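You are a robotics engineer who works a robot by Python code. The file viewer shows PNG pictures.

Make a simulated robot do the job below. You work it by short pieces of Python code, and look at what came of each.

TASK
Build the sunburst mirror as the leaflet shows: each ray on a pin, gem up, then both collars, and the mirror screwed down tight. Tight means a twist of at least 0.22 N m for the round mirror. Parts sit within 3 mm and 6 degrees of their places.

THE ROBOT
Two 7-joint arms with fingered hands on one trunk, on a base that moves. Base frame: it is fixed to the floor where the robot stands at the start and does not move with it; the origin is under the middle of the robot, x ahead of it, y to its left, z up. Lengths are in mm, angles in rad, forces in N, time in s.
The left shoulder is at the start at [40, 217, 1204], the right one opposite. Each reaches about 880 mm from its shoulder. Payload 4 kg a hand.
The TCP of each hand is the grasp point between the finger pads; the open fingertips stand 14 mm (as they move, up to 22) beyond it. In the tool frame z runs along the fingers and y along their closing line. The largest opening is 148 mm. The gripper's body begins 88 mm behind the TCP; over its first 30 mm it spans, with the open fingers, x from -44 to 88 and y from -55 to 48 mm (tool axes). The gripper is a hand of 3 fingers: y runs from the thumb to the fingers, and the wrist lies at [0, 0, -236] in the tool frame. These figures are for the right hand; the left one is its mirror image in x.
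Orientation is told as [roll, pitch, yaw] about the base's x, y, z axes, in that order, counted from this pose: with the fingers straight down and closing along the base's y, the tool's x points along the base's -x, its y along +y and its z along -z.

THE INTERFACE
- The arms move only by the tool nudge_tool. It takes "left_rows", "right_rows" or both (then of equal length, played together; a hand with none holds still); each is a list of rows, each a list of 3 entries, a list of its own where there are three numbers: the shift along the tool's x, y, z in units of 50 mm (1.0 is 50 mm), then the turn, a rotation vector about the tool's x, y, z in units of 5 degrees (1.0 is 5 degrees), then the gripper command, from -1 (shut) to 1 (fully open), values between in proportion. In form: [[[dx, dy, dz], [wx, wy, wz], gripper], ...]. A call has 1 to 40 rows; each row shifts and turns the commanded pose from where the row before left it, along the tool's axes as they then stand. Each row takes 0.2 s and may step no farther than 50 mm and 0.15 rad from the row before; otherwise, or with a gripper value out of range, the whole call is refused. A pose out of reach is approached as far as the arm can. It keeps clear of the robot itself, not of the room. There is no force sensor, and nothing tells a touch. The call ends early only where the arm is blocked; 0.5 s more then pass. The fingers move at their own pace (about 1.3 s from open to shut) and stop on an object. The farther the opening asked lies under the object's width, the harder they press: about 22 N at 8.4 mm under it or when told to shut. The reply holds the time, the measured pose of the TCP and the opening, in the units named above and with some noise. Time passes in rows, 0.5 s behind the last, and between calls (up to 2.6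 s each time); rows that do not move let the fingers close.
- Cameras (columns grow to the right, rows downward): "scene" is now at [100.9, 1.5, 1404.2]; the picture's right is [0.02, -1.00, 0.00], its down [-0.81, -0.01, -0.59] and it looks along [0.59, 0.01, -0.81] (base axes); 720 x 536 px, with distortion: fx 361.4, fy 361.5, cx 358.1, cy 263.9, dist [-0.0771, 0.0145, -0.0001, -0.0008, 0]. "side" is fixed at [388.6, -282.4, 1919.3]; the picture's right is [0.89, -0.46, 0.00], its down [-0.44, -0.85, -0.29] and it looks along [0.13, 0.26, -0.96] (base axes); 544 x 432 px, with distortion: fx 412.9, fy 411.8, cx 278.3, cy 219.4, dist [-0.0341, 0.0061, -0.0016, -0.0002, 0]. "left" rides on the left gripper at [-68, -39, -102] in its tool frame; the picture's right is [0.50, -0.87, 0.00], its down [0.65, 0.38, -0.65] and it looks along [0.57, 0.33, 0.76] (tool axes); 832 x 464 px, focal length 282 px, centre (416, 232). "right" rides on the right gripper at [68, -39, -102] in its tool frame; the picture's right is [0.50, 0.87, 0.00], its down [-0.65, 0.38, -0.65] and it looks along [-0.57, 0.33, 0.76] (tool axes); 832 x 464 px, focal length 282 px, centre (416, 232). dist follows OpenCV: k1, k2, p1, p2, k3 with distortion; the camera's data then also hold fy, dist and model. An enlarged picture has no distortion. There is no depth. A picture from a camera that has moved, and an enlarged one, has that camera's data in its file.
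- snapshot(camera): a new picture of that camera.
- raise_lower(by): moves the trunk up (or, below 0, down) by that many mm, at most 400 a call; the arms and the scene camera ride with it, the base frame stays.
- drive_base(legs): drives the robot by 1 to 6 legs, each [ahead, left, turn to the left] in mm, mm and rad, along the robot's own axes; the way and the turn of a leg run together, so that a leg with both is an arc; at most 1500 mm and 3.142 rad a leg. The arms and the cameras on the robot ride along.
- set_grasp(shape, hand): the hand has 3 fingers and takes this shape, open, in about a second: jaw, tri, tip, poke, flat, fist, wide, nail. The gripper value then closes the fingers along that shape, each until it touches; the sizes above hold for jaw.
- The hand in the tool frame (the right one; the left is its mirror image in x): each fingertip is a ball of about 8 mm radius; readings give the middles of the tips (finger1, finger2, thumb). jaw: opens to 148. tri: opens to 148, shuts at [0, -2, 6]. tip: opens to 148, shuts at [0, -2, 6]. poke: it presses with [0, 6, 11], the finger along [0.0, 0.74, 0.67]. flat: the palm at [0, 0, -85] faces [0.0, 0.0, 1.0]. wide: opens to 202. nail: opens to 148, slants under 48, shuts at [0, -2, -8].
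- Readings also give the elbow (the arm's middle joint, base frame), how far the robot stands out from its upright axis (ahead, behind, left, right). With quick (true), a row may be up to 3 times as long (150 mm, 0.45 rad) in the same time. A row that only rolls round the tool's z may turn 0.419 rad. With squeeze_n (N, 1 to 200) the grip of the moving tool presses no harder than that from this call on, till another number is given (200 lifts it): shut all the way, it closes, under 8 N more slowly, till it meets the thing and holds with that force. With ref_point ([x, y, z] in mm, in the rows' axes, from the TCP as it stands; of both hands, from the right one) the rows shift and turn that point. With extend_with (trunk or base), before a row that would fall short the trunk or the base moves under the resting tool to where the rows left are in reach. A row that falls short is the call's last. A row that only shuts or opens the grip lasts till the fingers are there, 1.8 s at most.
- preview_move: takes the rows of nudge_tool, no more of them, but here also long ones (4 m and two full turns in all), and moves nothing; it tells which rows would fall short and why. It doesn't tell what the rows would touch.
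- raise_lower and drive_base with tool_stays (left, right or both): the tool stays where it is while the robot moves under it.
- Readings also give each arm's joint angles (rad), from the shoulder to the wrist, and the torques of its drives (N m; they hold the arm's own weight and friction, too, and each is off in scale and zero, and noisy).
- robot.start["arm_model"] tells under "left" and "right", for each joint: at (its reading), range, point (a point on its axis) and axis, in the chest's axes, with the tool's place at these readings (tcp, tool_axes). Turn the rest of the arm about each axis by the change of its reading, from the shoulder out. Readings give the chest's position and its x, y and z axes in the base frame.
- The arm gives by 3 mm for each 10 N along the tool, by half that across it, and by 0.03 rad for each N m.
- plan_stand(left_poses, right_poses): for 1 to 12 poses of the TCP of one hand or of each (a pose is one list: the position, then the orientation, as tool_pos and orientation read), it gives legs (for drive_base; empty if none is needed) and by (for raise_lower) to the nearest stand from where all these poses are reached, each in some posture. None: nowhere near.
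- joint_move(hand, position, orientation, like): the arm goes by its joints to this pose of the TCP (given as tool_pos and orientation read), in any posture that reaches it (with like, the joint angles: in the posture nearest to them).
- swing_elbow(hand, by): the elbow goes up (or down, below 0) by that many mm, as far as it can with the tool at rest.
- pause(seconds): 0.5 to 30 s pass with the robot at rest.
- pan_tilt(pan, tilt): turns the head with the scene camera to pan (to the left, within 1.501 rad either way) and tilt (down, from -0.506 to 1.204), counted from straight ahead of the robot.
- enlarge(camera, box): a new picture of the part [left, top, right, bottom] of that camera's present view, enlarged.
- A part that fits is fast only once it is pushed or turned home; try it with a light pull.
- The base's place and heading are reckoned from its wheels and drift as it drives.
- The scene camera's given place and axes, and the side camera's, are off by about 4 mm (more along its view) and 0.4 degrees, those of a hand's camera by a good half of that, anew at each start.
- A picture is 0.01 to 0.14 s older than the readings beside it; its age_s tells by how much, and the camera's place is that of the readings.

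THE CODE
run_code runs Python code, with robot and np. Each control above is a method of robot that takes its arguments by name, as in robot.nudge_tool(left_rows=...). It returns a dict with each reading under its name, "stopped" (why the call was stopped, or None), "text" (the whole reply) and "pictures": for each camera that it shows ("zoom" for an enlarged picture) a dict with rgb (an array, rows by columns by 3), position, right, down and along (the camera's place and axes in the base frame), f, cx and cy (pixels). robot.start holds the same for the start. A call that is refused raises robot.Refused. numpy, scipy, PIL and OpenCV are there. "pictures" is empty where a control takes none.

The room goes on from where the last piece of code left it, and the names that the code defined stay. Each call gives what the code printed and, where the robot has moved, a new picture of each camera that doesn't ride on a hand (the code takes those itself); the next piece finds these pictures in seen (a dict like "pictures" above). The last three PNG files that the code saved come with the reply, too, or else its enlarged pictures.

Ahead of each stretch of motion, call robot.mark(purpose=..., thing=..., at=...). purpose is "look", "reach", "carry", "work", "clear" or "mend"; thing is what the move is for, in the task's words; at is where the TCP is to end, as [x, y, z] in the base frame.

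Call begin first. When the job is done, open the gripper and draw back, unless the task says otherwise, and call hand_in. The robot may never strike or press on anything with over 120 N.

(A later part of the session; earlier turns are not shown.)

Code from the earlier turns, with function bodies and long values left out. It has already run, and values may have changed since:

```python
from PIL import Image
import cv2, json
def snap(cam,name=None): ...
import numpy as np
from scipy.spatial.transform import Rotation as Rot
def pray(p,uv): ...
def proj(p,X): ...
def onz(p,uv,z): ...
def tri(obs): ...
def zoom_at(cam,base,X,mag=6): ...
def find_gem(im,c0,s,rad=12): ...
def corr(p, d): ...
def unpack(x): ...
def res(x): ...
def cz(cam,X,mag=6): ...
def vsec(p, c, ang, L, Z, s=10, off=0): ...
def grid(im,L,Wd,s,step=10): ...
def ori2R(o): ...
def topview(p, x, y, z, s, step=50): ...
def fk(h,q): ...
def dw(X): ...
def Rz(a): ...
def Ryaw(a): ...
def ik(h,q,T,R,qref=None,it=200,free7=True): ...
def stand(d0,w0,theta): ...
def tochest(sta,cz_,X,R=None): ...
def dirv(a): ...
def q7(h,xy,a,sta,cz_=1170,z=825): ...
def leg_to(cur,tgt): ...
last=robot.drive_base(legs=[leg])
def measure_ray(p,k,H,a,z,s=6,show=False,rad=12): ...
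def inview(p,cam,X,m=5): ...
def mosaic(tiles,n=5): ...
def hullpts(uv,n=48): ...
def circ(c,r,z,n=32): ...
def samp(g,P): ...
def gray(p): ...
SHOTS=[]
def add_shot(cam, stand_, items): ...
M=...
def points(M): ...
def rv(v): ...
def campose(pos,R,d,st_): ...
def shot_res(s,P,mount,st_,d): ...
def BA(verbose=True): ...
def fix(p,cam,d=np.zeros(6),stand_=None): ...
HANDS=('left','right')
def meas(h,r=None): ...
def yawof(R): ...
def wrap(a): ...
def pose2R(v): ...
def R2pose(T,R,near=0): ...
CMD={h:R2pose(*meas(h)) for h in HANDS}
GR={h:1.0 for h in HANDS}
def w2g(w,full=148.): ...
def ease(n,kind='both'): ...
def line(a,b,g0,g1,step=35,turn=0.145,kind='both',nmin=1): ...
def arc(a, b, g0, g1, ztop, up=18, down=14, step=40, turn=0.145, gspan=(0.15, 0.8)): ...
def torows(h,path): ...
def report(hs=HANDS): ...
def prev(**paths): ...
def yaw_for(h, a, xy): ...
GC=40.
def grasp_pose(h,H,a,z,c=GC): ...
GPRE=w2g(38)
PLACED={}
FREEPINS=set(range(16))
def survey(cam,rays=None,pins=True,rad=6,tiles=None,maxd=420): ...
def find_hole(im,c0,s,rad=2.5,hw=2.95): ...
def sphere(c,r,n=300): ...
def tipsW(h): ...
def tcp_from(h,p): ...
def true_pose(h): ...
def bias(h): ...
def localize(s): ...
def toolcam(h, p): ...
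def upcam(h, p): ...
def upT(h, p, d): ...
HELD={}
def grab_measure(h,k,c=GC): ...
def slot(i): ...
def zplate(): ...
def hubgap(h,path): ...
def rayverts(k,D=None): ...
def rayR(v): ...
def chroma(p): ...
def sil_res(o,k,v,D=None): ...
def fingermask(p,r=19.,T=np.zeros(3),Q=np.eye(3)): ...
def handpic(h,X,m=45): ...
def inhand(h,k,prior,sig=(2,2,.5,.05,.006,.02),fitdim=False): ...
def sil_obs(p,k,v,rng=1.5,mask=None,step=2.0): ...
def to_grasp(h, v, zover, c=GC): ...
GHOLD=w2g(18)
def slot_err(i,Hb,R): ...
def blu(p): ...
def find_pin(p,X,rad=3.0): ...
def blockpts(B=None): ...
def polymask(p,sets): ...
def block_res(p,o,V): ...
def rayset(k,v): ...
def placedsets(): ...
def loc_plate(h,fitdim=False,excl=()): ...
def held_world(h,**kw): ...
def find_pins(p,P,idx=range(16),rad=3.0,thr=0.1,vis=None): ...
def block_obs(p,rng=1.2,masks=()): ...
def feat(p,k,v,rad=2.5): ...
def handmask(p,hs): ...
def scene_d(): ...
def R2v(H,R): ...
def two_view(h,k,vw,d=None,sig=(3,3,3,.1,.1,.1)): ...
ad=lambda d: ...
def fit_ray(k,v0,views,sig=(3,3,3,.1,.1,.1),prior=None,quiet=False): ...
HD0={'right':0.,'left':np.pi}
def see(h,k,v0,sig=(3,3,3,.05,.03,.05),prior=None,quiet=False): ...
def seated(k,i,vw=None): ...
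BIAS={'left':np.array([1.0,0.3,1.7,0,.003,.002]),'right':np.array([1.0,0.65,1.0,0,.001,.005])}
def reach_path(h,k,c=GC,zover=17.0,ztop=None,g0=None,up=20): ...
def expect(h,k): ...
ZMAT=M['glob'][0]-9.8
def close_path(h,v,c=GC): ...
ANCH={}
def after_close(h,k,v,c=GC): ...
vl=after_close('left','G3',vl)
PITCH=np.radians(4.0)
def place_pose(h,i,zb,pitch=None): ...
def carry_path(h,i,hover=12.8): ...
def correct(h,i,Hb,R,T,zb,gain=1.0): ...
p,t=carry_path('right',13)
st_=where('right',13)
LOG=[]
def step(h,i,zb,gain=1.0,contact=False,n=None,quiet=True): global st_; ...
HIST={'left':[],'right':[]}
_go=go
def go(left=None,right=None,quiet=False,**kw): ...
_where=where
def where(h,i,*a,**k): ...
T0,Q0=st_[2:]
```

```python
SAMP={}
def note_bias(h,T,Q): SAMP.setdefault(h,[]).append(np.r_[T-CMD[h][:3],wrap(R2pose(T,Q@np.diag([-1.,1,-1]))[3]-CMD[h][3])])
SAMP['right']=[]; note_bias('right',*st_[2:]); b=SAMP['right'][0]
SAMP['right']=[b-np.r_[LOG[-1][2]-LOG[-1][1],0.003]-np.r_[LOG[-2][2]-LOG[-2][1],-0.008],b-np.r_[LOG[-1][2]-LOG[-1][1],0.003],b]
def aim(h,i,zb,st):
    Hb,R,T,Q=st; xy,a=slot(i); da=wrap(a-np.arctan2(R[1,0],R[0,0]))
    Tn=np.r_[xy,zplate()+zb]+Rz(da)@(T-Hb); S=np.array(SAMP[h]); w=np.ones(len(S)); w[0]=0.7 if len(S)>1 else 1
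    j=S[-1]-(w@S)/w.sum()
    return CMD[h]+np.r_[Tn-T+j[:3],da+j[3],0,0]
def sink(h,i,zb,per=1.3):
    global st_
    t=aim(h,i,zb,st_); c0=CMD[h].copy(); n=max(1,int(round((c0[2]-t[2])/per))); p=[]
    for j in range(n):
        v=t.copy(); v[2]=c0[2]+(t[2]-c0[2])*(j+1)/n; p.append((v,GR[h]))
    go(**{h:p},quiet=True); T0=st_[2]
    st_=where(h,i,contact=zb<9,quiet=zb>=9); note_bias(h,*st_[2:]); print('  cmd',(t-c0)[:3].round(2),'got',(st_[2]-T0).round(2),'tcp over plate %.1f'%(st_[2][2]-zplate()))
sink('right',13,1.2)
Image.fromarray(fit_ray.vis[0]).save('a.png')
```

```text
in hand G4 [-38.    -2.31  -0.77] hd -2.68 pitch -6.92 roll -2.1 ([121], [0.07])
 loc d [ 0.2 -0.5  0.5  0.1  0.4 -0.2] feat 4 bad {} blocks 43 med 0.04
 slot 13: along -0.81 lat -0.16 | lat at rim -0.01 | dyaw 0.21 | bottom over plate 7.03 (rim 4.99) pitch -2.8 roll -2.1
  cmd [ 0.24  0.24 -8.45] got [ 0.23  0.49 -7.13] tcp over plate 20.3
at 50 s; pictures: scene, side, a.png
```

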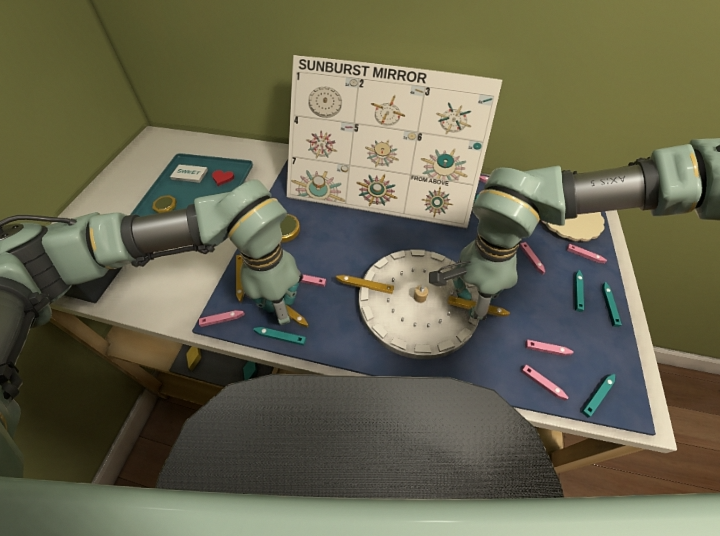

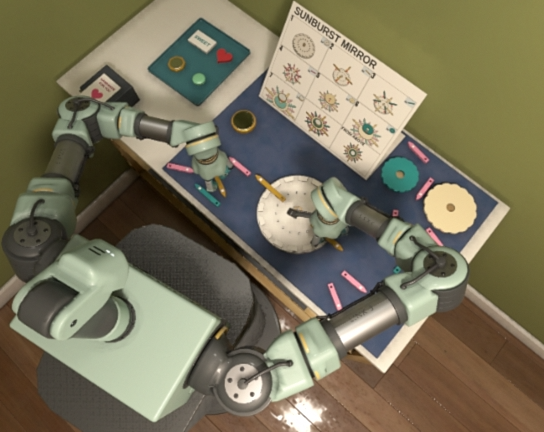

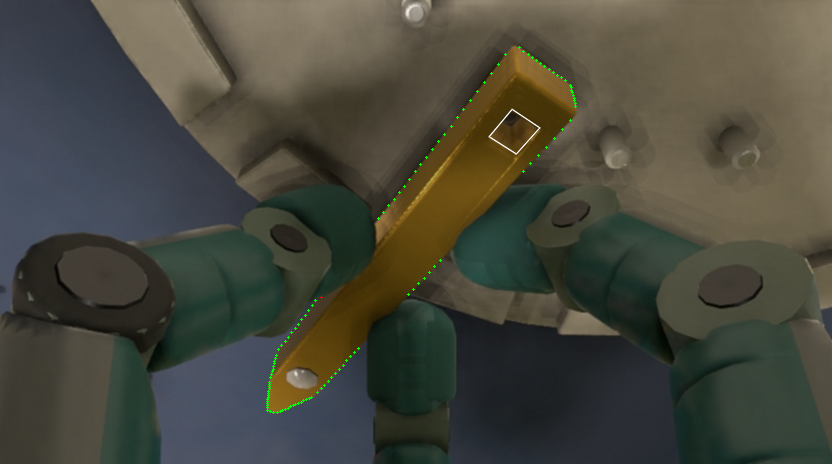

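```python
def tilt_path(h,i,dp,st,n=3,out=0.,lat=0.,dz=0.):
    Hb,R,T,Q=st; xy,a=slot(i); piv=T+Q@np.array([0,-4.,-6.]); c0=CMD[h].copy(); p=[]
    for j in range(1,n+1):
        w=-dp*j/n*np.r_[dirv(a+np.pi/2),0]; D=rv(w); f=min(1,1.5*j/n)
        p.append((R2pose(c0[:3]+(piv+D@(T-piv)-T)+np.r_[out*dirv(a)+lat*dirv(a+np.pi/2),dz]*f,D@pose2R(c0),near=c0[3]),GR[h]))
    return p
go(right=tilt_path('right',13,np.radians(5),st_,n=4,out=0.4),quiet=True)
st_=where('right',13,contact=True); print('tcp over plate %.1f'%(st_[2][2]-zplate()),last['right_fingertips'])
Image.fromarray(fit_ray.vis[0]).save('a.png')
```

```text
in hand G4 [-37.08  -3.31  -5.5 ] hd -2.40 pitch -0.06 roll -0.7 ([51], [0.09])
 loc d [-0.2 -1.2 -1.2  0.8 -0.9  0.2] feat 5 bad {} blocks 42 med 0.04
 slot 13: along 2.42 lat -1.10 | lat at rim -0.75 | dyaw 0.50 | bottom over plate -0.71 (rim 5.73) pitch 9.0 roll -0.5
tcp over plate 20.3 [[15.5, 7.8, 5.2], [-12.7, 8.2, 4.7], [0.3, -17.2, 4.6]]
at 52 s; pictures: scene, side, a.png
```

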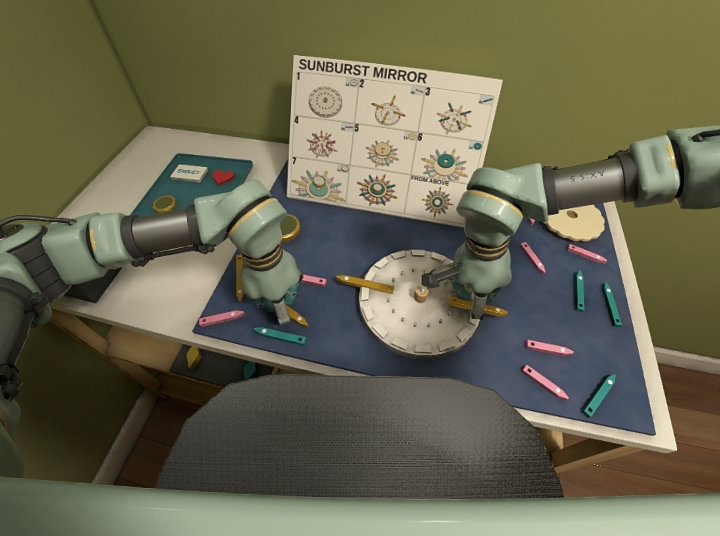

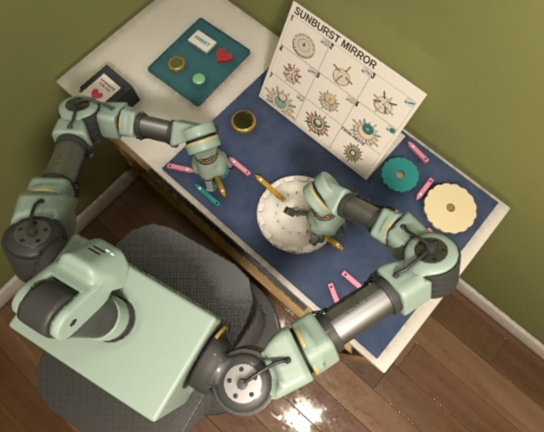

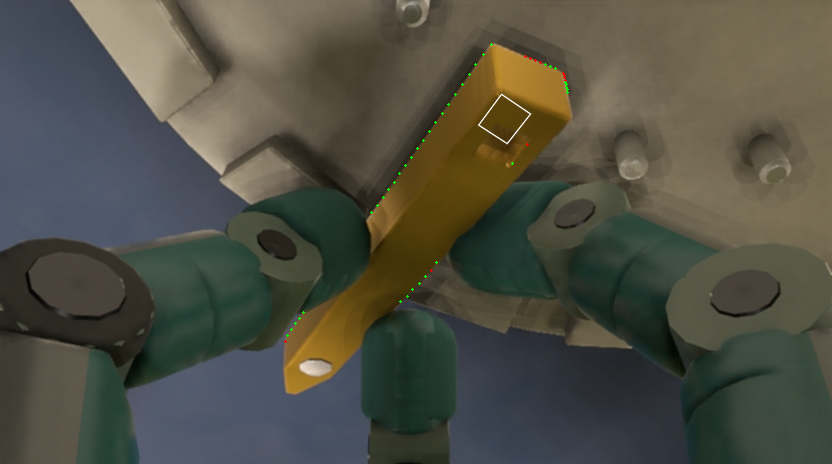

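```python
xy,a=slot(13); T,Q=st_[2:]
vw=np.r_[xy-0.3*dirv(a),zplate()+7+9.8,a,-0.05,-0.03]
vw,Hb,R,T,Q=two_view('right','G4',vw,where.d); slot_err(13,Hb,R); st_=(Hb,R,T,Q)
HELD['right']=('G4',R2v(Q.T@(vw[:3]-T),Q.T@R)); print(HELD['right'])
Image.fromarray(fit_ray.vis[0]).save('a.png');Image.fromarray(fit_ray.vis[1]).save('b.png')
```

```text
fit G4 bias [ 0.   -0.01] n [112, 111] med [0.07, 0.05] feat [(False, False), (True, False)]
 slot 13: along -1.83 lat -5.13 | lat at rim -1.17 | dyaw 5.63 | bottom over plate 11.12 (rim 4.11) pitch -9.8 roll -10.9
('G4', array([-36.58,  -5.34,   6.19,   0.05,  -0.33,  -0.18]))
at 52 s; pictures: a.png, b.png
```

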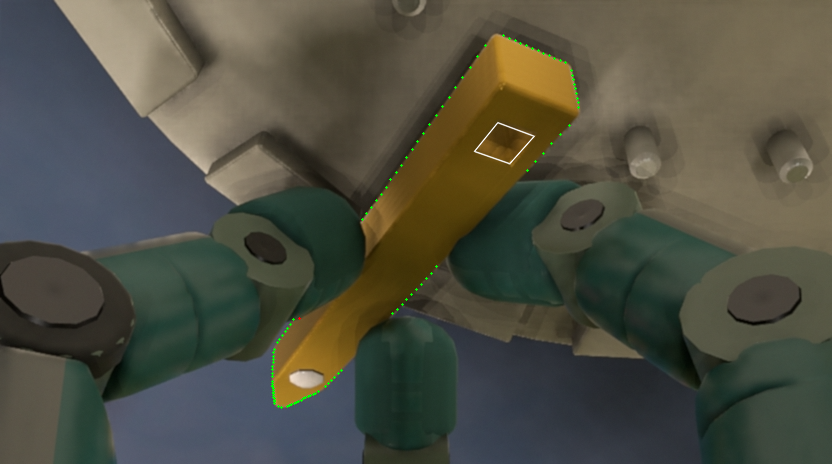

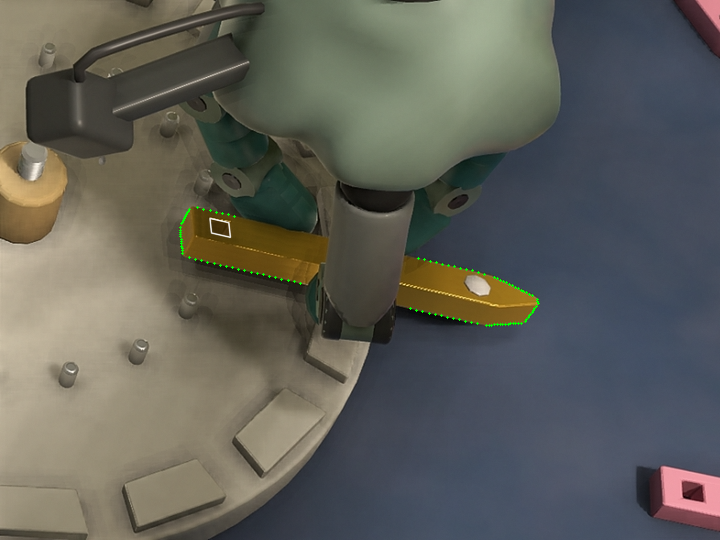

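```python
Hb,R,T,Q=st_; xy,a=slot(13); da=wrap(a-np.arctan2(R[1,0],R[0,0]))
Tn=np.r_[xy+0.3*dirv(a),Hb[2]-0.6]+Rz(da)@(T-Hb)
t=R2pose(CMD['right'][:3]+Tn-T,Rz(da)@pose2R(CMD['right']),near=CMD['right'][3]); print(t-CMD['right'])
robot.mark(purpose='mend',thing='gold ray',at=t[:3].tolist())
go(right=[((CMD['right']+t)/2+[0,0,.6,0,0,0],GHOLD),(t,GHOLD)],quiet=True)
def follow(h,sig=(3,3,3,.1,.1,.1)):
    global st_
    k,v=HELD[h]; n=len(SHOTS); d=loc_plate(h); del SHOTS[n:]; T,Q=upT(h,snap(h),d)
    vw,Hb,R,T,Q=two_view(h,k,R2v(T+Q@v[:3],Q@rayR(v)),d,sig); st_=(Hb,R,T,Q)
    v=R2v(Q.T@(vw[:3]-T),Q.T@R); v[3]=HD0[h]+wrap(v[3]-HD0[h]); HELD[h]=(k,v); follow.vw=vw; print(' in hand',v[:3],np.degrees(v[3:]),'tcp over plate %.1f'%(T[2]-zplate()))
follow('right'); slot_err(13,*st_[:2])
Image.fromarray(fit_ray.vis[0]).save('a.png')
```

```text
[ 2.19 -2.26 -0.6  -0.1  -0.    0.01]
 loc d [-0.7  0.2  0.1  0.4 -0.6 -1.2] feat 4 bad {} blocks 50 med 0.07
 fit G4 bias [-0.02 -0.01] n [112, 114] med [0.06, 0.06] feat [(True, False), (True, False)]
 in hand [-36.35  -4.33   6.23] [  1.51 -19.36 -10.72] tcp over plate 20.3
 slot 13: along 0.04 lat 0.62 | lat at rim -0.08 | dyaw -0.99 | bottom over plate 11.23 (rim 3.95) pitch -10.2 roll -11.1
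at 52 s; pictures: scene, side, a.png
```

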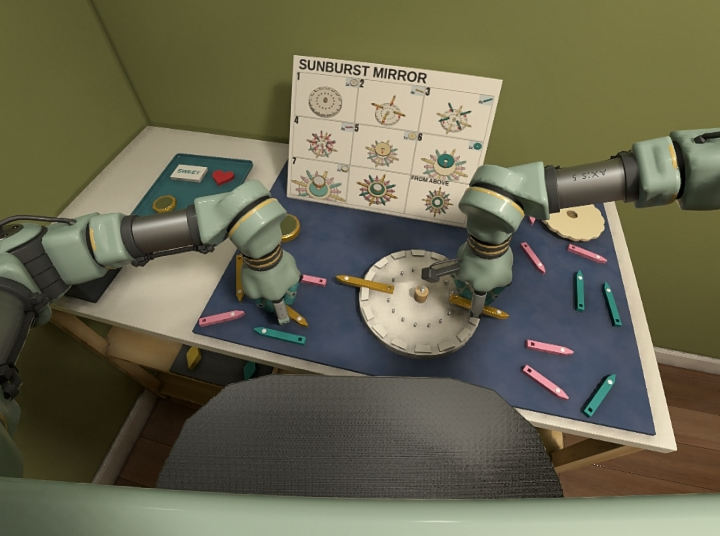

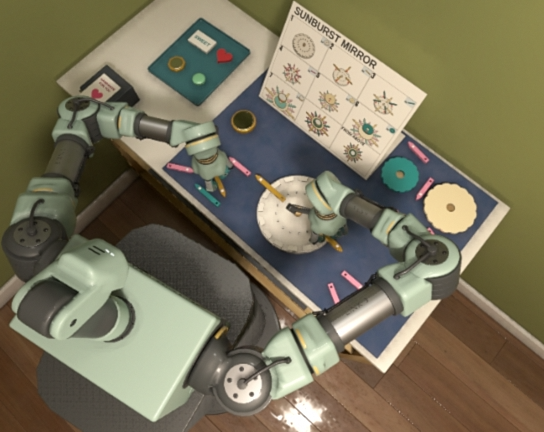

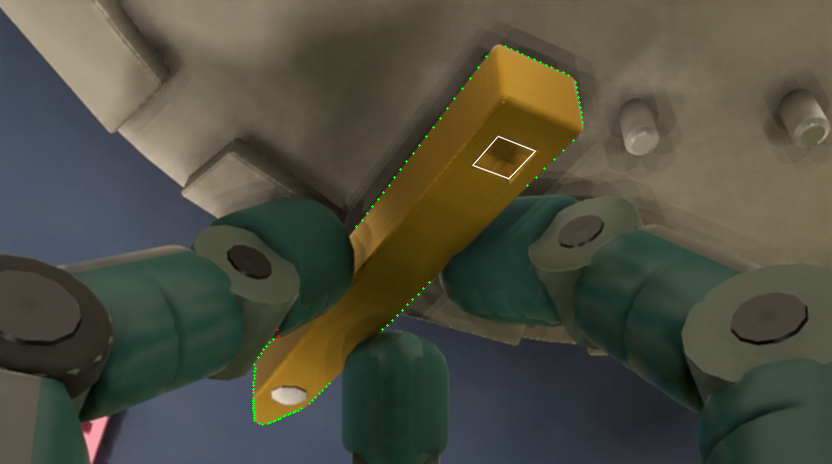

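```python
robot.mark(purpose='clear',thing='gold ray',at=CMD['right'][:3].tolist())
go(right=[(CMD['right'].copy(),w2g(34))],quiet=True)
def settle(h,i,guesses=((0,0),(9.3,-0.17),(0.5,0.1))):
    global st_
    k=HELD[h][0]; held=HELD.pop(h); xy,a=slot(i); n=len(SHOTS)
    PLACED[i]=k+'s'; M['ray'][k+'s']=np.r_[xy,a]
    d=loc_plate(h); del SHOTS[n:]; del PLACED[i]; del M['ray'][k+'s']
    T,Q=upT(h,snap(h),d); r=8+last[h+'_width']/2; v0=np.r_[xy,zplate()+9.8,a,0,0]; X=rayset(k,v0)
    p1=fix(handpic(h,(np.vstack([X,X+[0,0,8]])-T)@Q,12),h,d); p2=fix(zoom_at('scene',fix(snap('scene'),'scene'),X,6),'scene',scene_d())
    views=[(p,handmask(p,[(h,T,Q,r)])) for p in (p1,p2)]; best=None
    for zb,pt in guesses:
        try: v=fit_ray(k,v0+[0,0,zb,0,pt,0],views,quiet=True)
        except Exception as e: continue
        n_,med=fit_ray.q; sc_=n_[0]*(0.25-med[0])+0.3*n_[1]*(0.25-med[-1])
        if best is None or sc_>best[0]: best=(sc_,v,fit_ray.vis,fit_ray.q)
        if n_[0]>90 and med[0]<0.08: break
    v=best[1]; R=rayR(v); st_=(v[:3]-9.8*R[:,2],R,T,Q); print(' settled',best[3]); slot_err(i,*st_[:2]); settle.vis=best[2]; settle.vw=v; HELD[h]=held
    ok=abs(st_[0][2]-zplate())<1.5 and abs(v[4])<0.03 and np.linalg.norm(st_[0][:2]-xy)<1.5
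    if ok: seated(k,i,v); del HELD[h]
    print(' SEATED' if ok else ' NOT SEATED'); return ok
settle('right',13)
Image.fromarray(settle.vis[0]).save('a.png')
```

```text
loc d [-0.4 -0.4  0.4  0.1  1.   0.3] feat 5 bad {'P4h': np.float64(19.5), 'G4sg': np.float64(4.4), 'G4sh': np.float64(2.3)} blocks 51 med 0.07
 settled ([155, 124], [0.06, 0.07])
 slot 13: along -0.26 lat 0.02 | lat at rim -0.40 | dyaw -0.60 | bottom over plate 0.37 (rim 0.26) pitch -0.2 roll 0.7
 SEATED
at 54 s; pictures: scene, side, a.png
```

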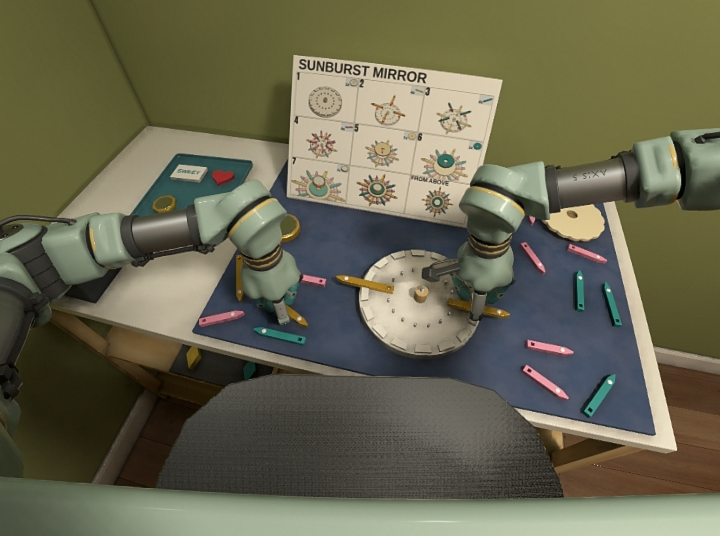

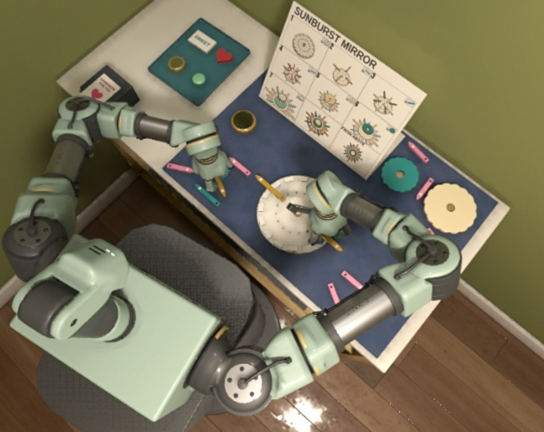

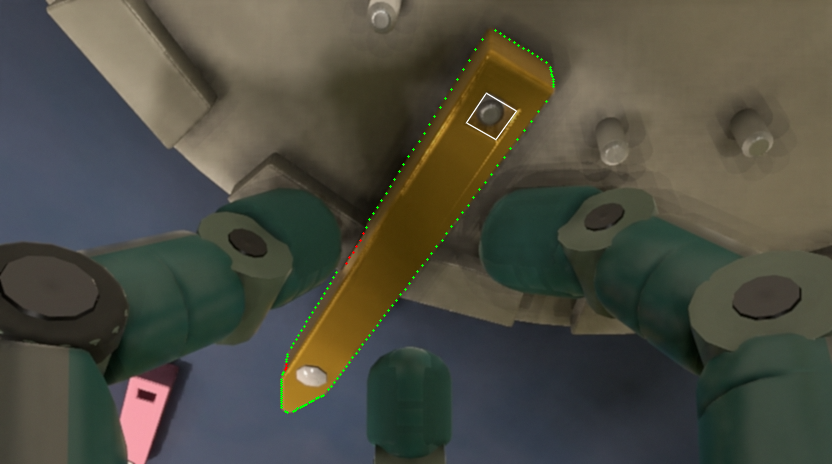

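```python
PITCH=np.radians(1.0)
def sep(pl,pr):
    n=max(len(pl),len(pr)); a=[v for v,g in pl]+[pl[-1][0]]*(n-len(pl)); b=[v for v,g in pr]+[pr[-1][0]]*(n-len(pr))
    return min(np.linalg.norm(x[:2]-y[:2]) for x,y in zip(a,b))
def hold(h,n): return [(CMD[h].copy(),GR[h])]*n
def errs(i,st):
    Hb,R=st[:2]; xy,a=slot(i); e=Hb[:2]-xy; la=dirv(a+np.pi/2)
    return e@dirv(a),e@la,(e+43*R[:2,0]-43*dirv(a))@la
def at_hover(h,i):
    global st_
    FREEPINS.discard(i); st_=where(h,i); SAMP[h]=[]; note_bias(h,*st_[2:]); ANCH[h]=HELD[h][1].copy()
pr,tr=reach_path('right','T2',up=22); pl,tl=carry_path('left',1)
print(len(pl),len(pr),sep(pl,pr),hubgap('left',pl)); print(prev(left=pl)[:80],prev(right=pr)[:80]); print(np.array([v for v,g in pl])[::3])
```

```text
19 41 194.1854116572487 45.13725092260048
every row is in reach
left fingertips at the last pose, as now bent (base frame) every row is in reach
right fingertips at the last pose, as now bent (base frame
[[445.12 203.68 826.32   1.49  -0.    -0.  ]
 [451.11 199.49 847.72   1.54  -0.    -0.  ]
 [499.08 166.01 863.97   1.92  -0.    -0.01]
 [553.04 128.35 863.97   2.34  -0.    -0.01]
 [607.    90.69 863.97   2.76   0.    -0.01]
 [660.96  53.03 860.12   3.18   0.    -0.02]
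 [696.94  27.92 854.97   3.47   0.    -0.02]]
at 54 s; pictures: scene, side
```

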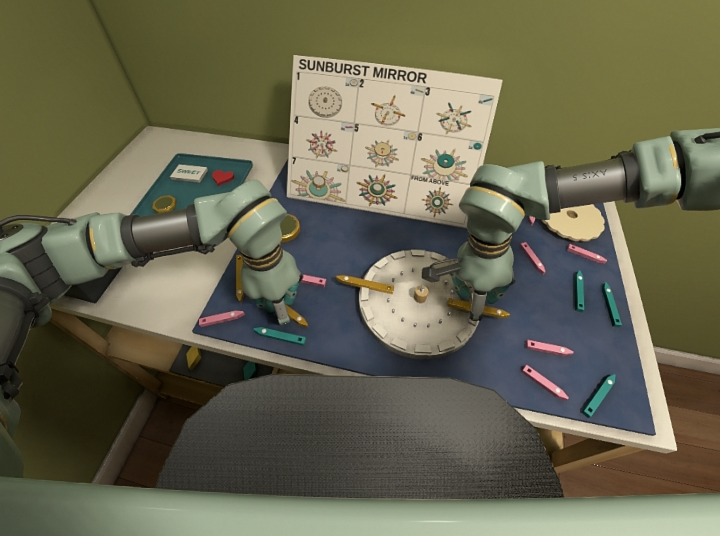

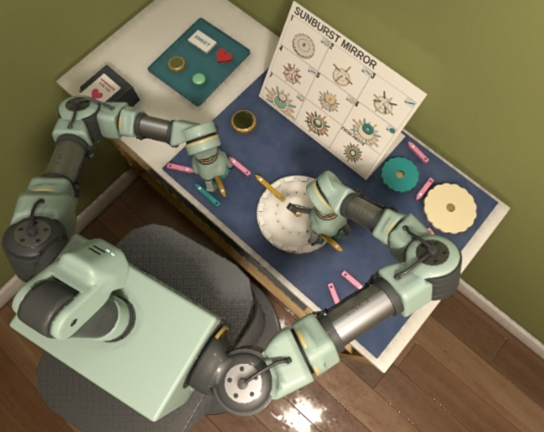

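```python
pl=hold('left',len(pr)-len(pl)-1)+pl
print(sep(pl,pr))
robot.mark(purpose='carry',thing='gold ray',at=tl[:3].tolist())
_go0=_go
def _go(left=None,right=None,quiet=False,**kw):
    global last
    paths={h:list(p) for h,p in (('left',left),('right',right)) if p}
    n=max(len(p) for p in paths.values())
    for p in paths.values(): p+=[p[-1]]*(n-len(p))
    for i in range(0,n,40):
        args={h+'_rows':torows(h,p[i:i+40]) for h,p in paths.items()}
        last=robot.nudge_tool(**args,**kw)
        for h,p in paths.items(): CMD[h]=p[i:i+40][-1][0].copy(); GR[h]=p[i:i+40][-1][1]
        if last['stopped']:
            print('STOPPED',last['text']); raise RuntimeError('stopped')
        for h in paths:
            if np.linalg.norm(np.array(last[h+'_tool_pos'])-CMD[h][:3])>9: print(last['text']); raise RuntimeError('far off')
    if not quiet: report(list(paths))
    return last
pr=pr[:-2]+pr[-1:]
go(left=pl,right=pr)
at_hover('left',1)
Image.fromarray(fit_ray.vis[0]).save('a.png')
```

```text
298.29303044908085
left t=63 [695.7  29.8 854.8] yaw 198.4 err [-1.2  1.9 -0.2] [-5.  9.  0.] w 20.7 q [ 1.3  -0.24 -1.45  0.83 -2.48  1.83  1.82]
right t=63 [ 802.4 -250.7  824.2] yaw 15.2 err [ 2.5  1.3 -0.1] [ 5. -1.  6.] w 35.6 q [ 1.11  1.07 -1.35  1.55 -2.29  1.66  1.85]
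 in hand G3 [38.54 -4.36 -5.07] hd -0.05 pitch -0.47 roll 4.3 ([113], [0.08])
 loc d [ 0.8  0.7 -0.3 -0.6  1.3  0.2] feat 7 bad {} blocks 62 med 0.03
 slot 1: along -0.13 lat 2.49 | lat at rim 1.97 | dyaw -0.72 | bottom over plate 10.87 (rim 11.40) pitch 0.7 roll 4.5
at 63 s; pictures: scene, side, a.png
```

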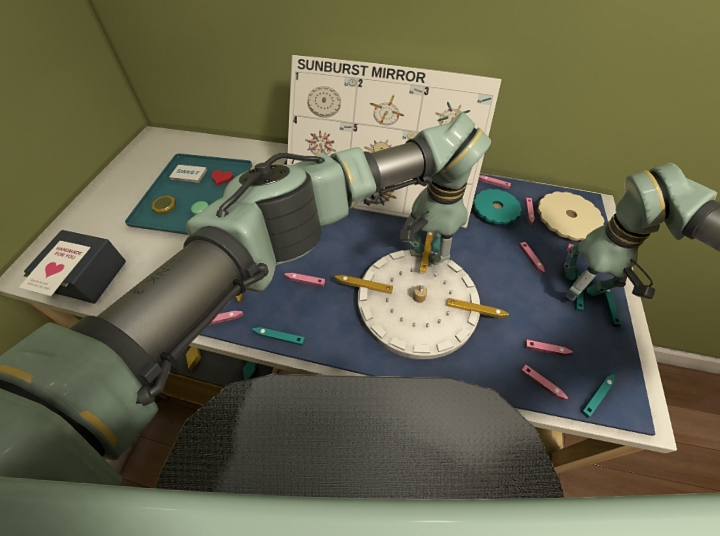

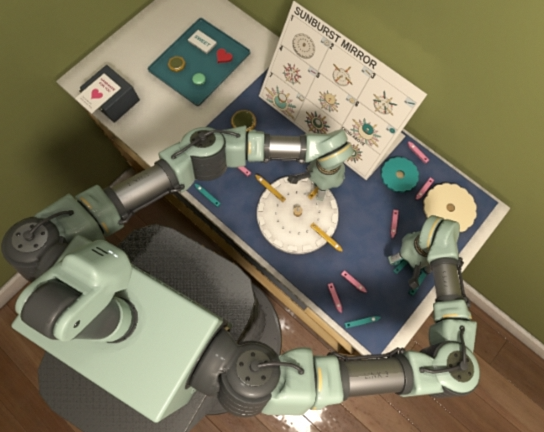

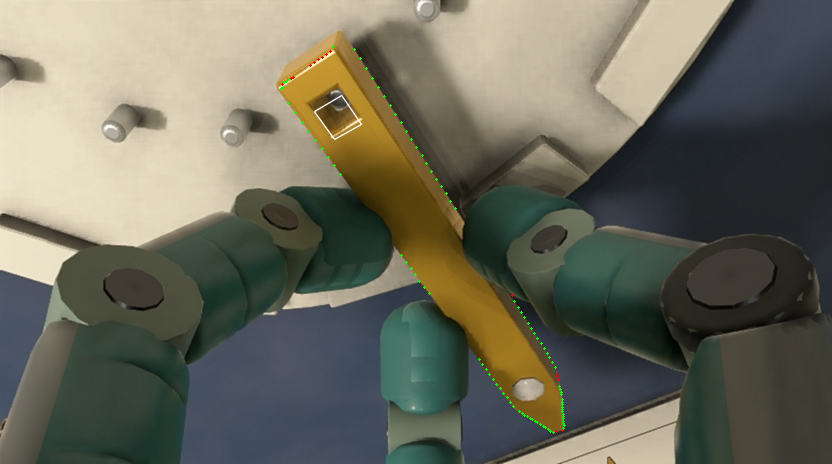

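```python
def _sil_obs0(p,k,v,rng=1.5,mask=None,step=2.0):
    V=rayverts(k); R=rayR(v); uv=proj(p,v[:3]+V@R.T); hi=cv2.convexHull(uv.astype(np.float32),returnPoints=False).ravel()
    A=[];B=[];Tt=[];N=[]
    for a,b in zip(hi,np.roll(hi,-1)):
        Ln=np.linalg.norm(V[a]-V[b]); d=uv[b]-uv[a]
        if Ln<2 or np.linalg.norm(d)<5: continue
        n=np.array([d[1],-d[0]])/np.linalg.norm(d); n*=np.sign(n@(uv[a]-uv.mean(0)))
        m=max(1,int(Ln/(step if Ln>25 else step/2)))
        for t in (np.arange(m)+1)/(m+1): A.append(a);B.append(b);Tt.append(t);N.append(n)
    A,B,Tt,N=np.array(A),np.array(B),np.array(Tt)[:,None],np.array(N)
    X=v[:3]+(V[A]*(1-Tt)+V[B]*Tt)@R.T; U=proj(p,X); kk=p['f']/((X-p['position'])@p['along'])
    ss=np.linspace(-rng,rng,41); Q=U[:,None]+ss[None,:,None]*kk[:,None,None]*N[:,None]; e=np.maximum(0.8,0.15*kk)[:,None,None]*N[:,None]; e2=(kk[:,None,None]*N[:,None])
    ch=chroma(p); G=np.sqrt(sum((samp(c,Q+e)-samp(c,Q-e))**2 for c in ch))
    # the ray's own hue must lie inside and not outside
    w={'G':(1,0.35,-1.35),'P':(1,-1.2,0.2),'T':(-1.2,1,0.2)}[k[0]]; ry=lambda Q: sum(a*samp(c,Q) for a,c in zip(w,ch))
    H_=np.minimum(ry(Q-0.6*e2),ry(Q-1.1*e2))-np.maximum(ry(Q+0.6*e2),ry(Q+1.1*e2))
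    G=G*np.clip(H_/0.04,0.1,1)
    j=G.argmax(1); W=np.clip(G-0.75*G.max(1,keepdims=True),0,None)*(np.abs(np.arange(41)-j[:,None])<=max(2,int(8/rng))); sh=(W*ss).sum(1)/np.maximum(W.sum(1),1e-9)
    Hh,Ww=p['rgb'].shape[:2]
    ok=(G.max(1)>0.016)&(j>0)&(j<40)&(U.min(1)>4)&(U[:,0]<Ww-4)&(U[:,1]<Hh-4)
    if mask is not None: ok&=mask(U)
    return dict(p=p,A=A[ok],B=B[ok],T=Tt[ok],N=N[ok],U=(U+sh[:,None]*kk[:,None]*N)[ok],k=kk[ok])
HELD['left']=('G3',vl.copy()); ANCH['left']=vl.copy()
at_hover('left',1)
Image.fromarray(fit_ray.vis[0]).save('a.png')
```

```text
in hand G3 [39.91 -4.63 -5.18] hd -0.04 pitch -0.26 roll 1.2 ([124], [0.04])
 loc d [ 0.8  0.7 -0.3 -0.6  1.2  0.2] feat 7 bad {} blocks 63 med 0.04
 slot 1: along -1.46 lat 2.24 | lat at rim 1.73 | dyaw -0.71 | bottom over plate 10.70 (rim 11.38) pitch 0.9 roll 1.3
at 63 s; pictures: a.png
```

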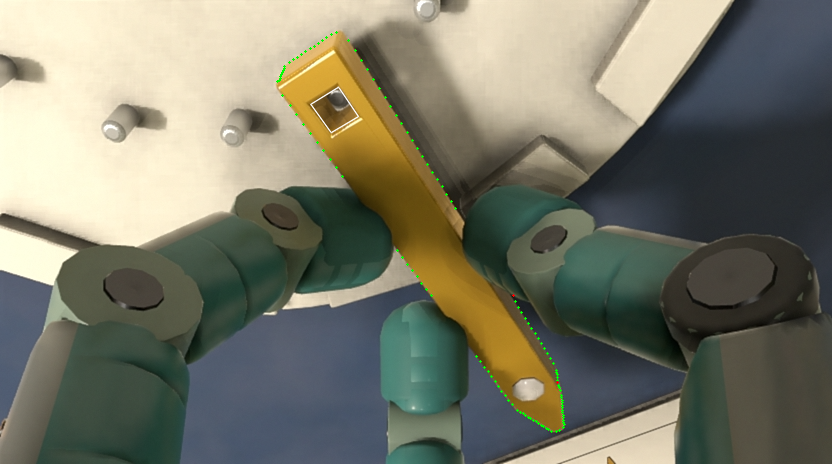

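```python
def sink(h,i,zb,zcmd=None):
    global st_
    t=aim(h,i,zb,st_); c0=CMD[h].copy(); zn=st_[0][2]-zplate()
    if zcmd is not None: t[2]=zcmd
    p=[]
    if zn>9.4 and zb<9 and np.linalg.norm((t-c0)[:2])>0.8:
        m=t.copy(); m[2]=c0[2]-max(0,zn-10.3); p+=[(m,GR[h]),(m-[0,0,.5,0,0,0],GR[h])]
    elif c0[2]-t[2]>2.5: m=t.copy(); m[2]=(c0[2]+t[2])/2; p+=[(m,GR[h])]
    p.append((t,GR[h]))
    go(**{h:p},quiet=True); T0=st_[2]
    st_=where(h,i,contact=True,quiet=False); note_bias(h,*st_[2:]); print('  cmd',(t-c0)[:3].round(2),'got',(st_[2]-T0).round(2))
def centred(i,tol=(0.65,0.6,0.45)):
    e=np.abs(errs(i,st_)); return (e<tol).all() and st_[0][2]-zplate()<9.8
def centre(h,i,zb=7.6,tries=3):
    sink(h,i,zb)
    for n in range(tries):
        if centred(i): return True
        sink(h,i,zb,zcmd=CMD[h][2]-(0 if st_[0][2]-zplate()<9.4 else 1.2))
    return centred(i)
ok=centre('left',1); print(ok)
Image.fromarray(fit_ray.vis[0]).save('a.png')
```

```text
in hand G3 [39.87 -4.66 -5.05] hd -0.10 pitch -0.45 roll 1.0 ([123], [0.04])
 loc d [-0.1 -0.5 -0.1  0.8 -0.6  0.4] feat 6 bad {} blocks 63 med 0.04
 slot 1: along 1.42 lat -0.30 | lat at rim -0.16 | dyaw 0.19 | bottom over plate 8.81 (rim 9.24) pitch 0.6 roll 1.2
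  cmd [ 2.01 -1.15 -3.1 ] got [ 3.45 -0.81 -2.13]
 in hand G3 [39.89 -4.66 -5.1 ] hd -0.07 pitch -0.38 roll 1.0 ([123], [0.03])
 loc d [-0.5 -0.1 -0.1 -0.5  0.3 -0.3] feat 6 bad {} blocks 64 med 0.05
 slot 1: along 1.06 lat 0.19 | lat at rim 0.37 | dyaw 0.25 | bottom over plate 8.06 (rim 8.51) pitch 0.6 roll 1.2
  cmd [-0.82 -0.17  0.  ] got [-0.48  0.38 -0.73]
 in hand G3 [39.91 -4.67 -5.08] hd -0.08 pitch -0.41 roll 1.0 ([123], [0.03])
 loc d [-0.6 -0.1 -0.1 -0.6  0.4  0. ] feat 6 bad {} blocks 61 med 0.04
 slot 1: along 1.04 lat 0.20 | lat at rim 0.35 | dyaw 0.22 | bottom over plate 7.95 (rim 8.39) pitch 0.6 roll 1.3
  cmd [-0.32 -0.26  0.  ] got [-0.01 -0.03 -0.12]
 in hand G3 [39.91 -4.67 -5.07] hd -0.09 pitch -0.43 roll 1.0 ([123], [0.03])
 loc d [-0.6 -0.1 -0.1 -0.3  0.2 -0.3] feat 6 bad {} blocks 61 med 0.04
 slot 1: along 0.99 lat 0.21 | lat at rim 0.37 | dyaw 0.22 | bottom over plate 7.92 (rim 8.33) pitch 0.6 roll 1.3
  cmd [-0.22 -0.19  0.  ] got [-0.04  0.   -0.06]
False
at 65 s; pictures: scene, side, a.png
```

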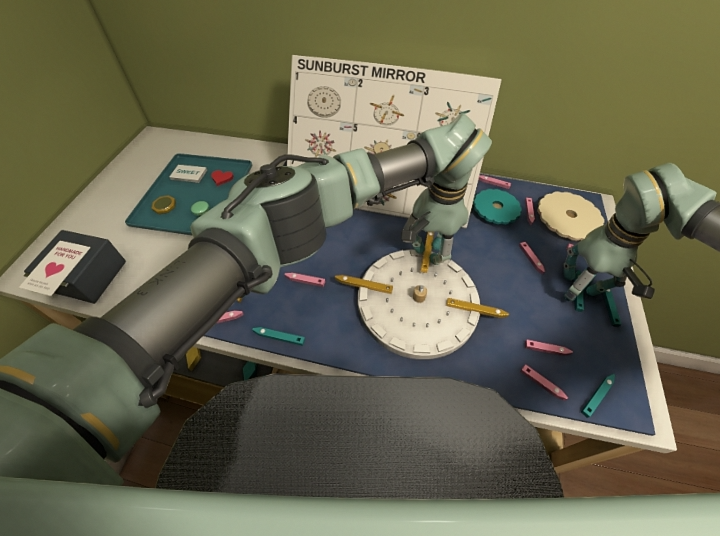

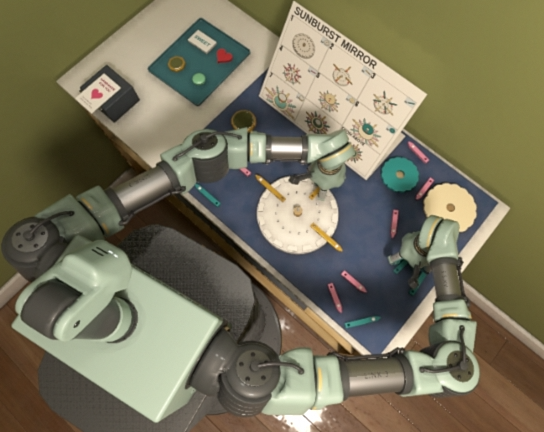

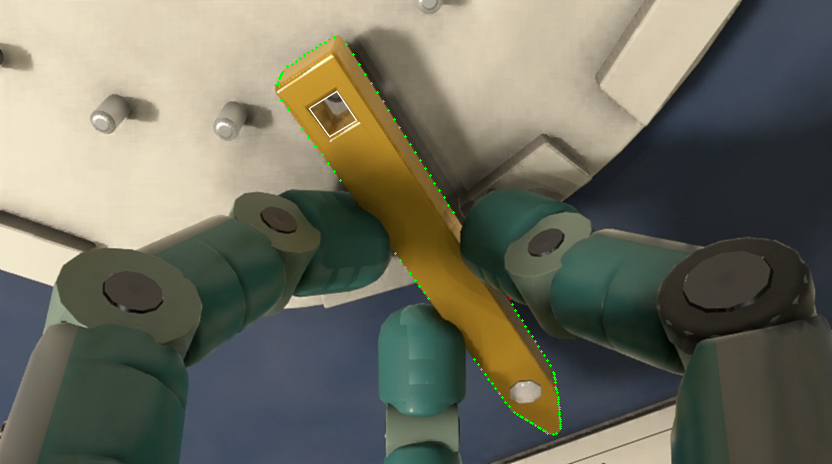

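```python
xy,a=slot(1); t=CMD['left']+np.r_[-0.55*dirv(a),-1.3,0,0,0]
go(left=[(t,GHOLD)],quiet=True); T0=st_[2]; st_=where('left',1,contact=True); print(st_[2]-T0,centred(1))
Image.fromarray(fit_ray.vis[0][:232,150:550]).save('a.png')
```

```text
in hand G3 [39.91 -4.67 -5.09] hd -0.08 pitch -0.39 roll 1.0 ([123], [0.03])
 loc d [ 0.2  0.3 -0.6 -0.3  1.2  1. ] feat 6 bad {} blocks 59 med 0.02
 slot 1: along 0.80 lat -0.64 | lat at rim -0.47 | dyaw 0.24 | bottom over plate 7.47 (rim 7.97) pitch 0.7 roll 1.3
[ 0.07 -0.86 -0.36] False
at 66 s; pictures: scene, side, a.png
```

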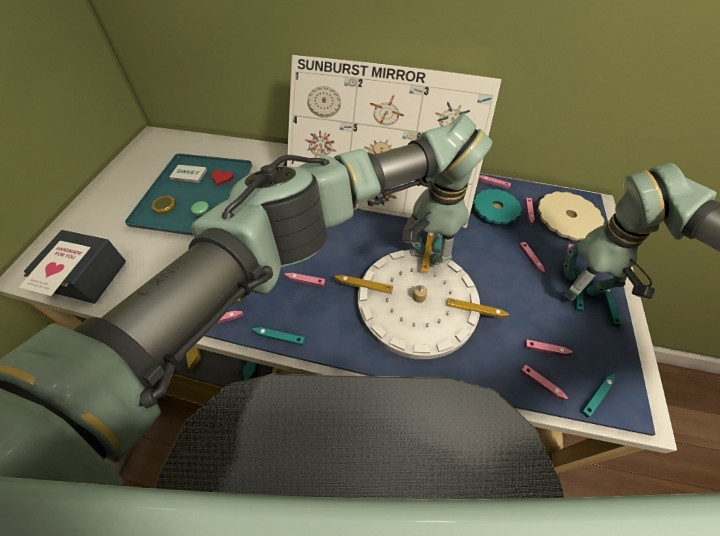

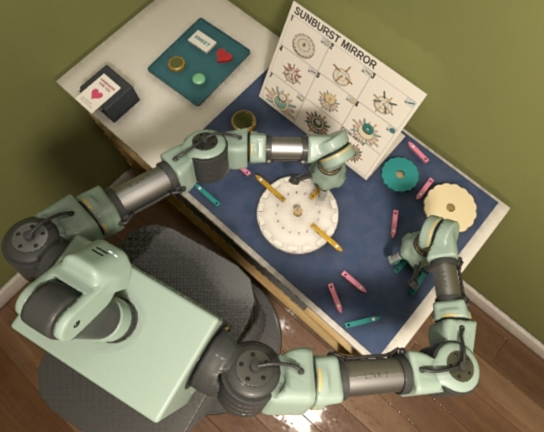

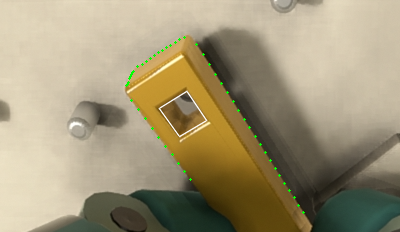

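```python
GREL=w2g(31)
def release(h,i):
    robot.mark(purpose='clear',thing={'G':'gold ray','T':'teal ray','P':'pink ray'}[HELD[h][0][0]],at=CMD[h][:3].tolist())
    go(**{h:[(CMD[h].copy(),GREL)]},quiet=True); return settle(h,i)
release('left',1)
Image.fromarray(settle.vis[0]).save('a.png')
```

```text
loc d [-0.2  0.4 -0.9 -1.   0.2  1.1] feat 7 bad {'G3sg': np.float64(3.2)} blocks 53 med 0.03
 settled ([147, 137], [0.06, 0.07])
 slot 1: along 0.27 lat -0.07 | lat at rim 0.28 | dyaw 0.50 | bottom over plate -0.15 (rim -0.13) pitch 0.0 roll -0.2
 SEATED
at 67 s; pictures: scene, side, a.png
```

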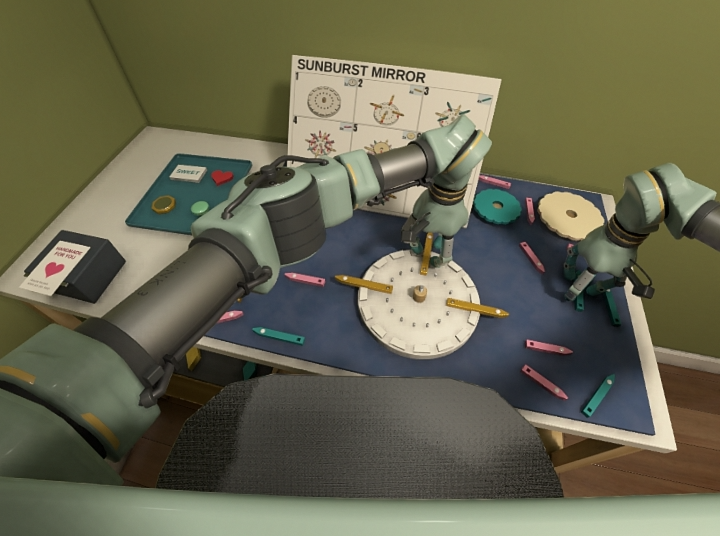

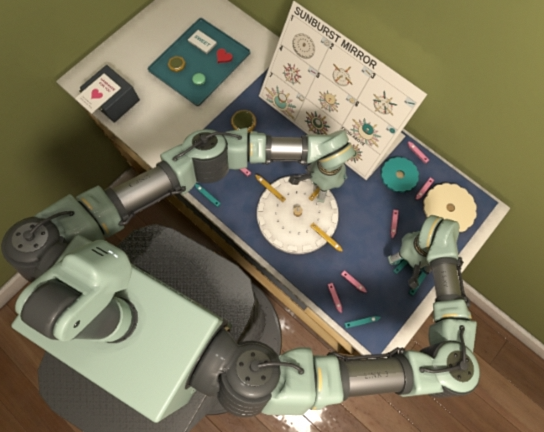

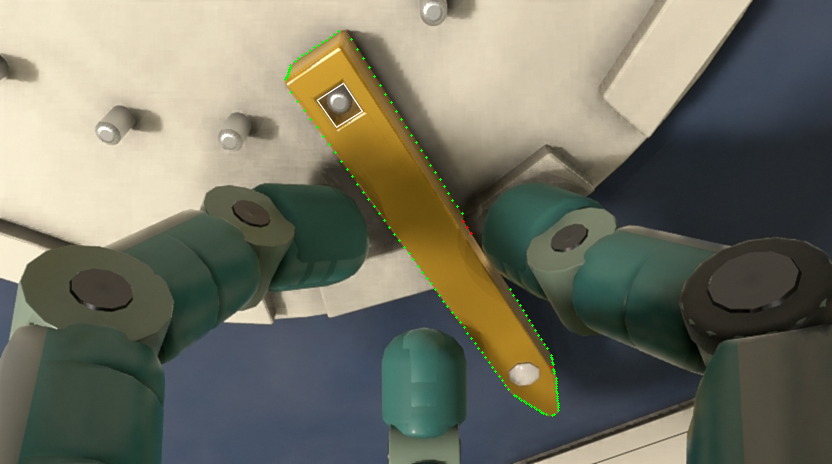

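```python
def reach_path(h,k,c=GC,zover=17.0,up=20):
    t=grasp_pose(h,M['ray'][k][:2],M['ray'][k][2],ZMAT+zover,c)-BIAS[h]; hov=t+[0,0,22,0,0,0]
    zt=max(CMD[h][2]+up+3,hov[2])
    for zt in (zt,max(zt,890)):
        p=arc(CMD[h],hov,GR[h],GPRE,zt,up=up if zt<890 else 30,step=38,gspan=(0.1,0.5))
        if min(np.linalg.norm(v[:2]-M['glob'][2:4]) for v,g in p)>62: break
    return p[:-1]+[(hov-[0,0,f,0,0,0],GPRE) for f in (4,14,20,22)],t
NAME={'G':'gold ray','T':'teal ray','P':'pink ray'}
def grip(c=GC,**ks):
    vs={h:see(h,k,expect(h,k)) for h,k in ks.items()}
    for h,v in vs.items():
        assert abs(v[1]+4.75)<4 and abs(wrap(v[3]-HD0[h]))<0.06 and -10.5<v[2]<-4.5 and fit_ray.q[0][0]>60,(h,v)
    go(**{h:close_path(h,v,c) for h,v in vs.items()},squeeze_n=2,quiet=True); ims=[]
    for h,k in ks.items(): after_close(h,k,vs[h],c); ims.append(fit_ray.vis[0][:,150:700])
    return np.hstack(ims)
_lp=loc_plate
def loc_plate(h,**k):
    import io,contextlib
    b=io.StringIO()
    with contextlib.redirect_stdout(b): d=_lp(h,**k)
    t=b.getvalue(); loc_plate.txt=t
    try:
        med=float(t.split('med')[-1]); nb=int(t.split('blocks')[-1].split()[0])
        if med>0.09 or nb<25: print(t,end='')
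    except Exception: print('loc?',t,d)
    return d
pl,tl=reach_path('left','G2'); print(len(pl))
robot.mark(purpose='reach',thing='gold ray',at=tl[:3].tolist())
go(left=pl)
Image.fromarray(grip(left='G2',right='T2')).save('a.png')
```

```text
27
left t=72 [453.4 327.3 826.3] yaw 44.8 err [-1.   1.3  2.7] [ 1. -1.  3.] w 37.8 q [ 1.49  0.74 -1.91  1.69 -2.08  1.4  -0.78]
 in hand G2 [40.45 -4.89 -7.37] hd -0.02 pitch -0.35 roll 0.2 ([156], [0.02])
 in hand T2 [-41.24  -3.8   -7.85] hd -0.65 pitch 0.67 roll 0.3 ([135], [0.07])
 in hand G2 [40.36 -5.21 -4.91] hd -0.38 pitch -0.34 roll 0.3 ([125], [0.03])
  tips [[-15.9, 8.9, 5.3], [15.1, 9.6, 5.8], [-0.7, -18.8, 5.7]] w 21.6 tcp over mat 15.0
 in hand T2 [-40.83  -3.19  -7.2 ] hd -0.67 pitch 0.47 roll -0.1 ([108], [0.07])
  tips [[16.3, 10.7, 5.9], [-15.9, 10.2, 6.5], [-0.1, -19.3, 5.8]] w 21.0 tcp over mat 16.7
at 74 s; pictures: scene, side, a.png
```

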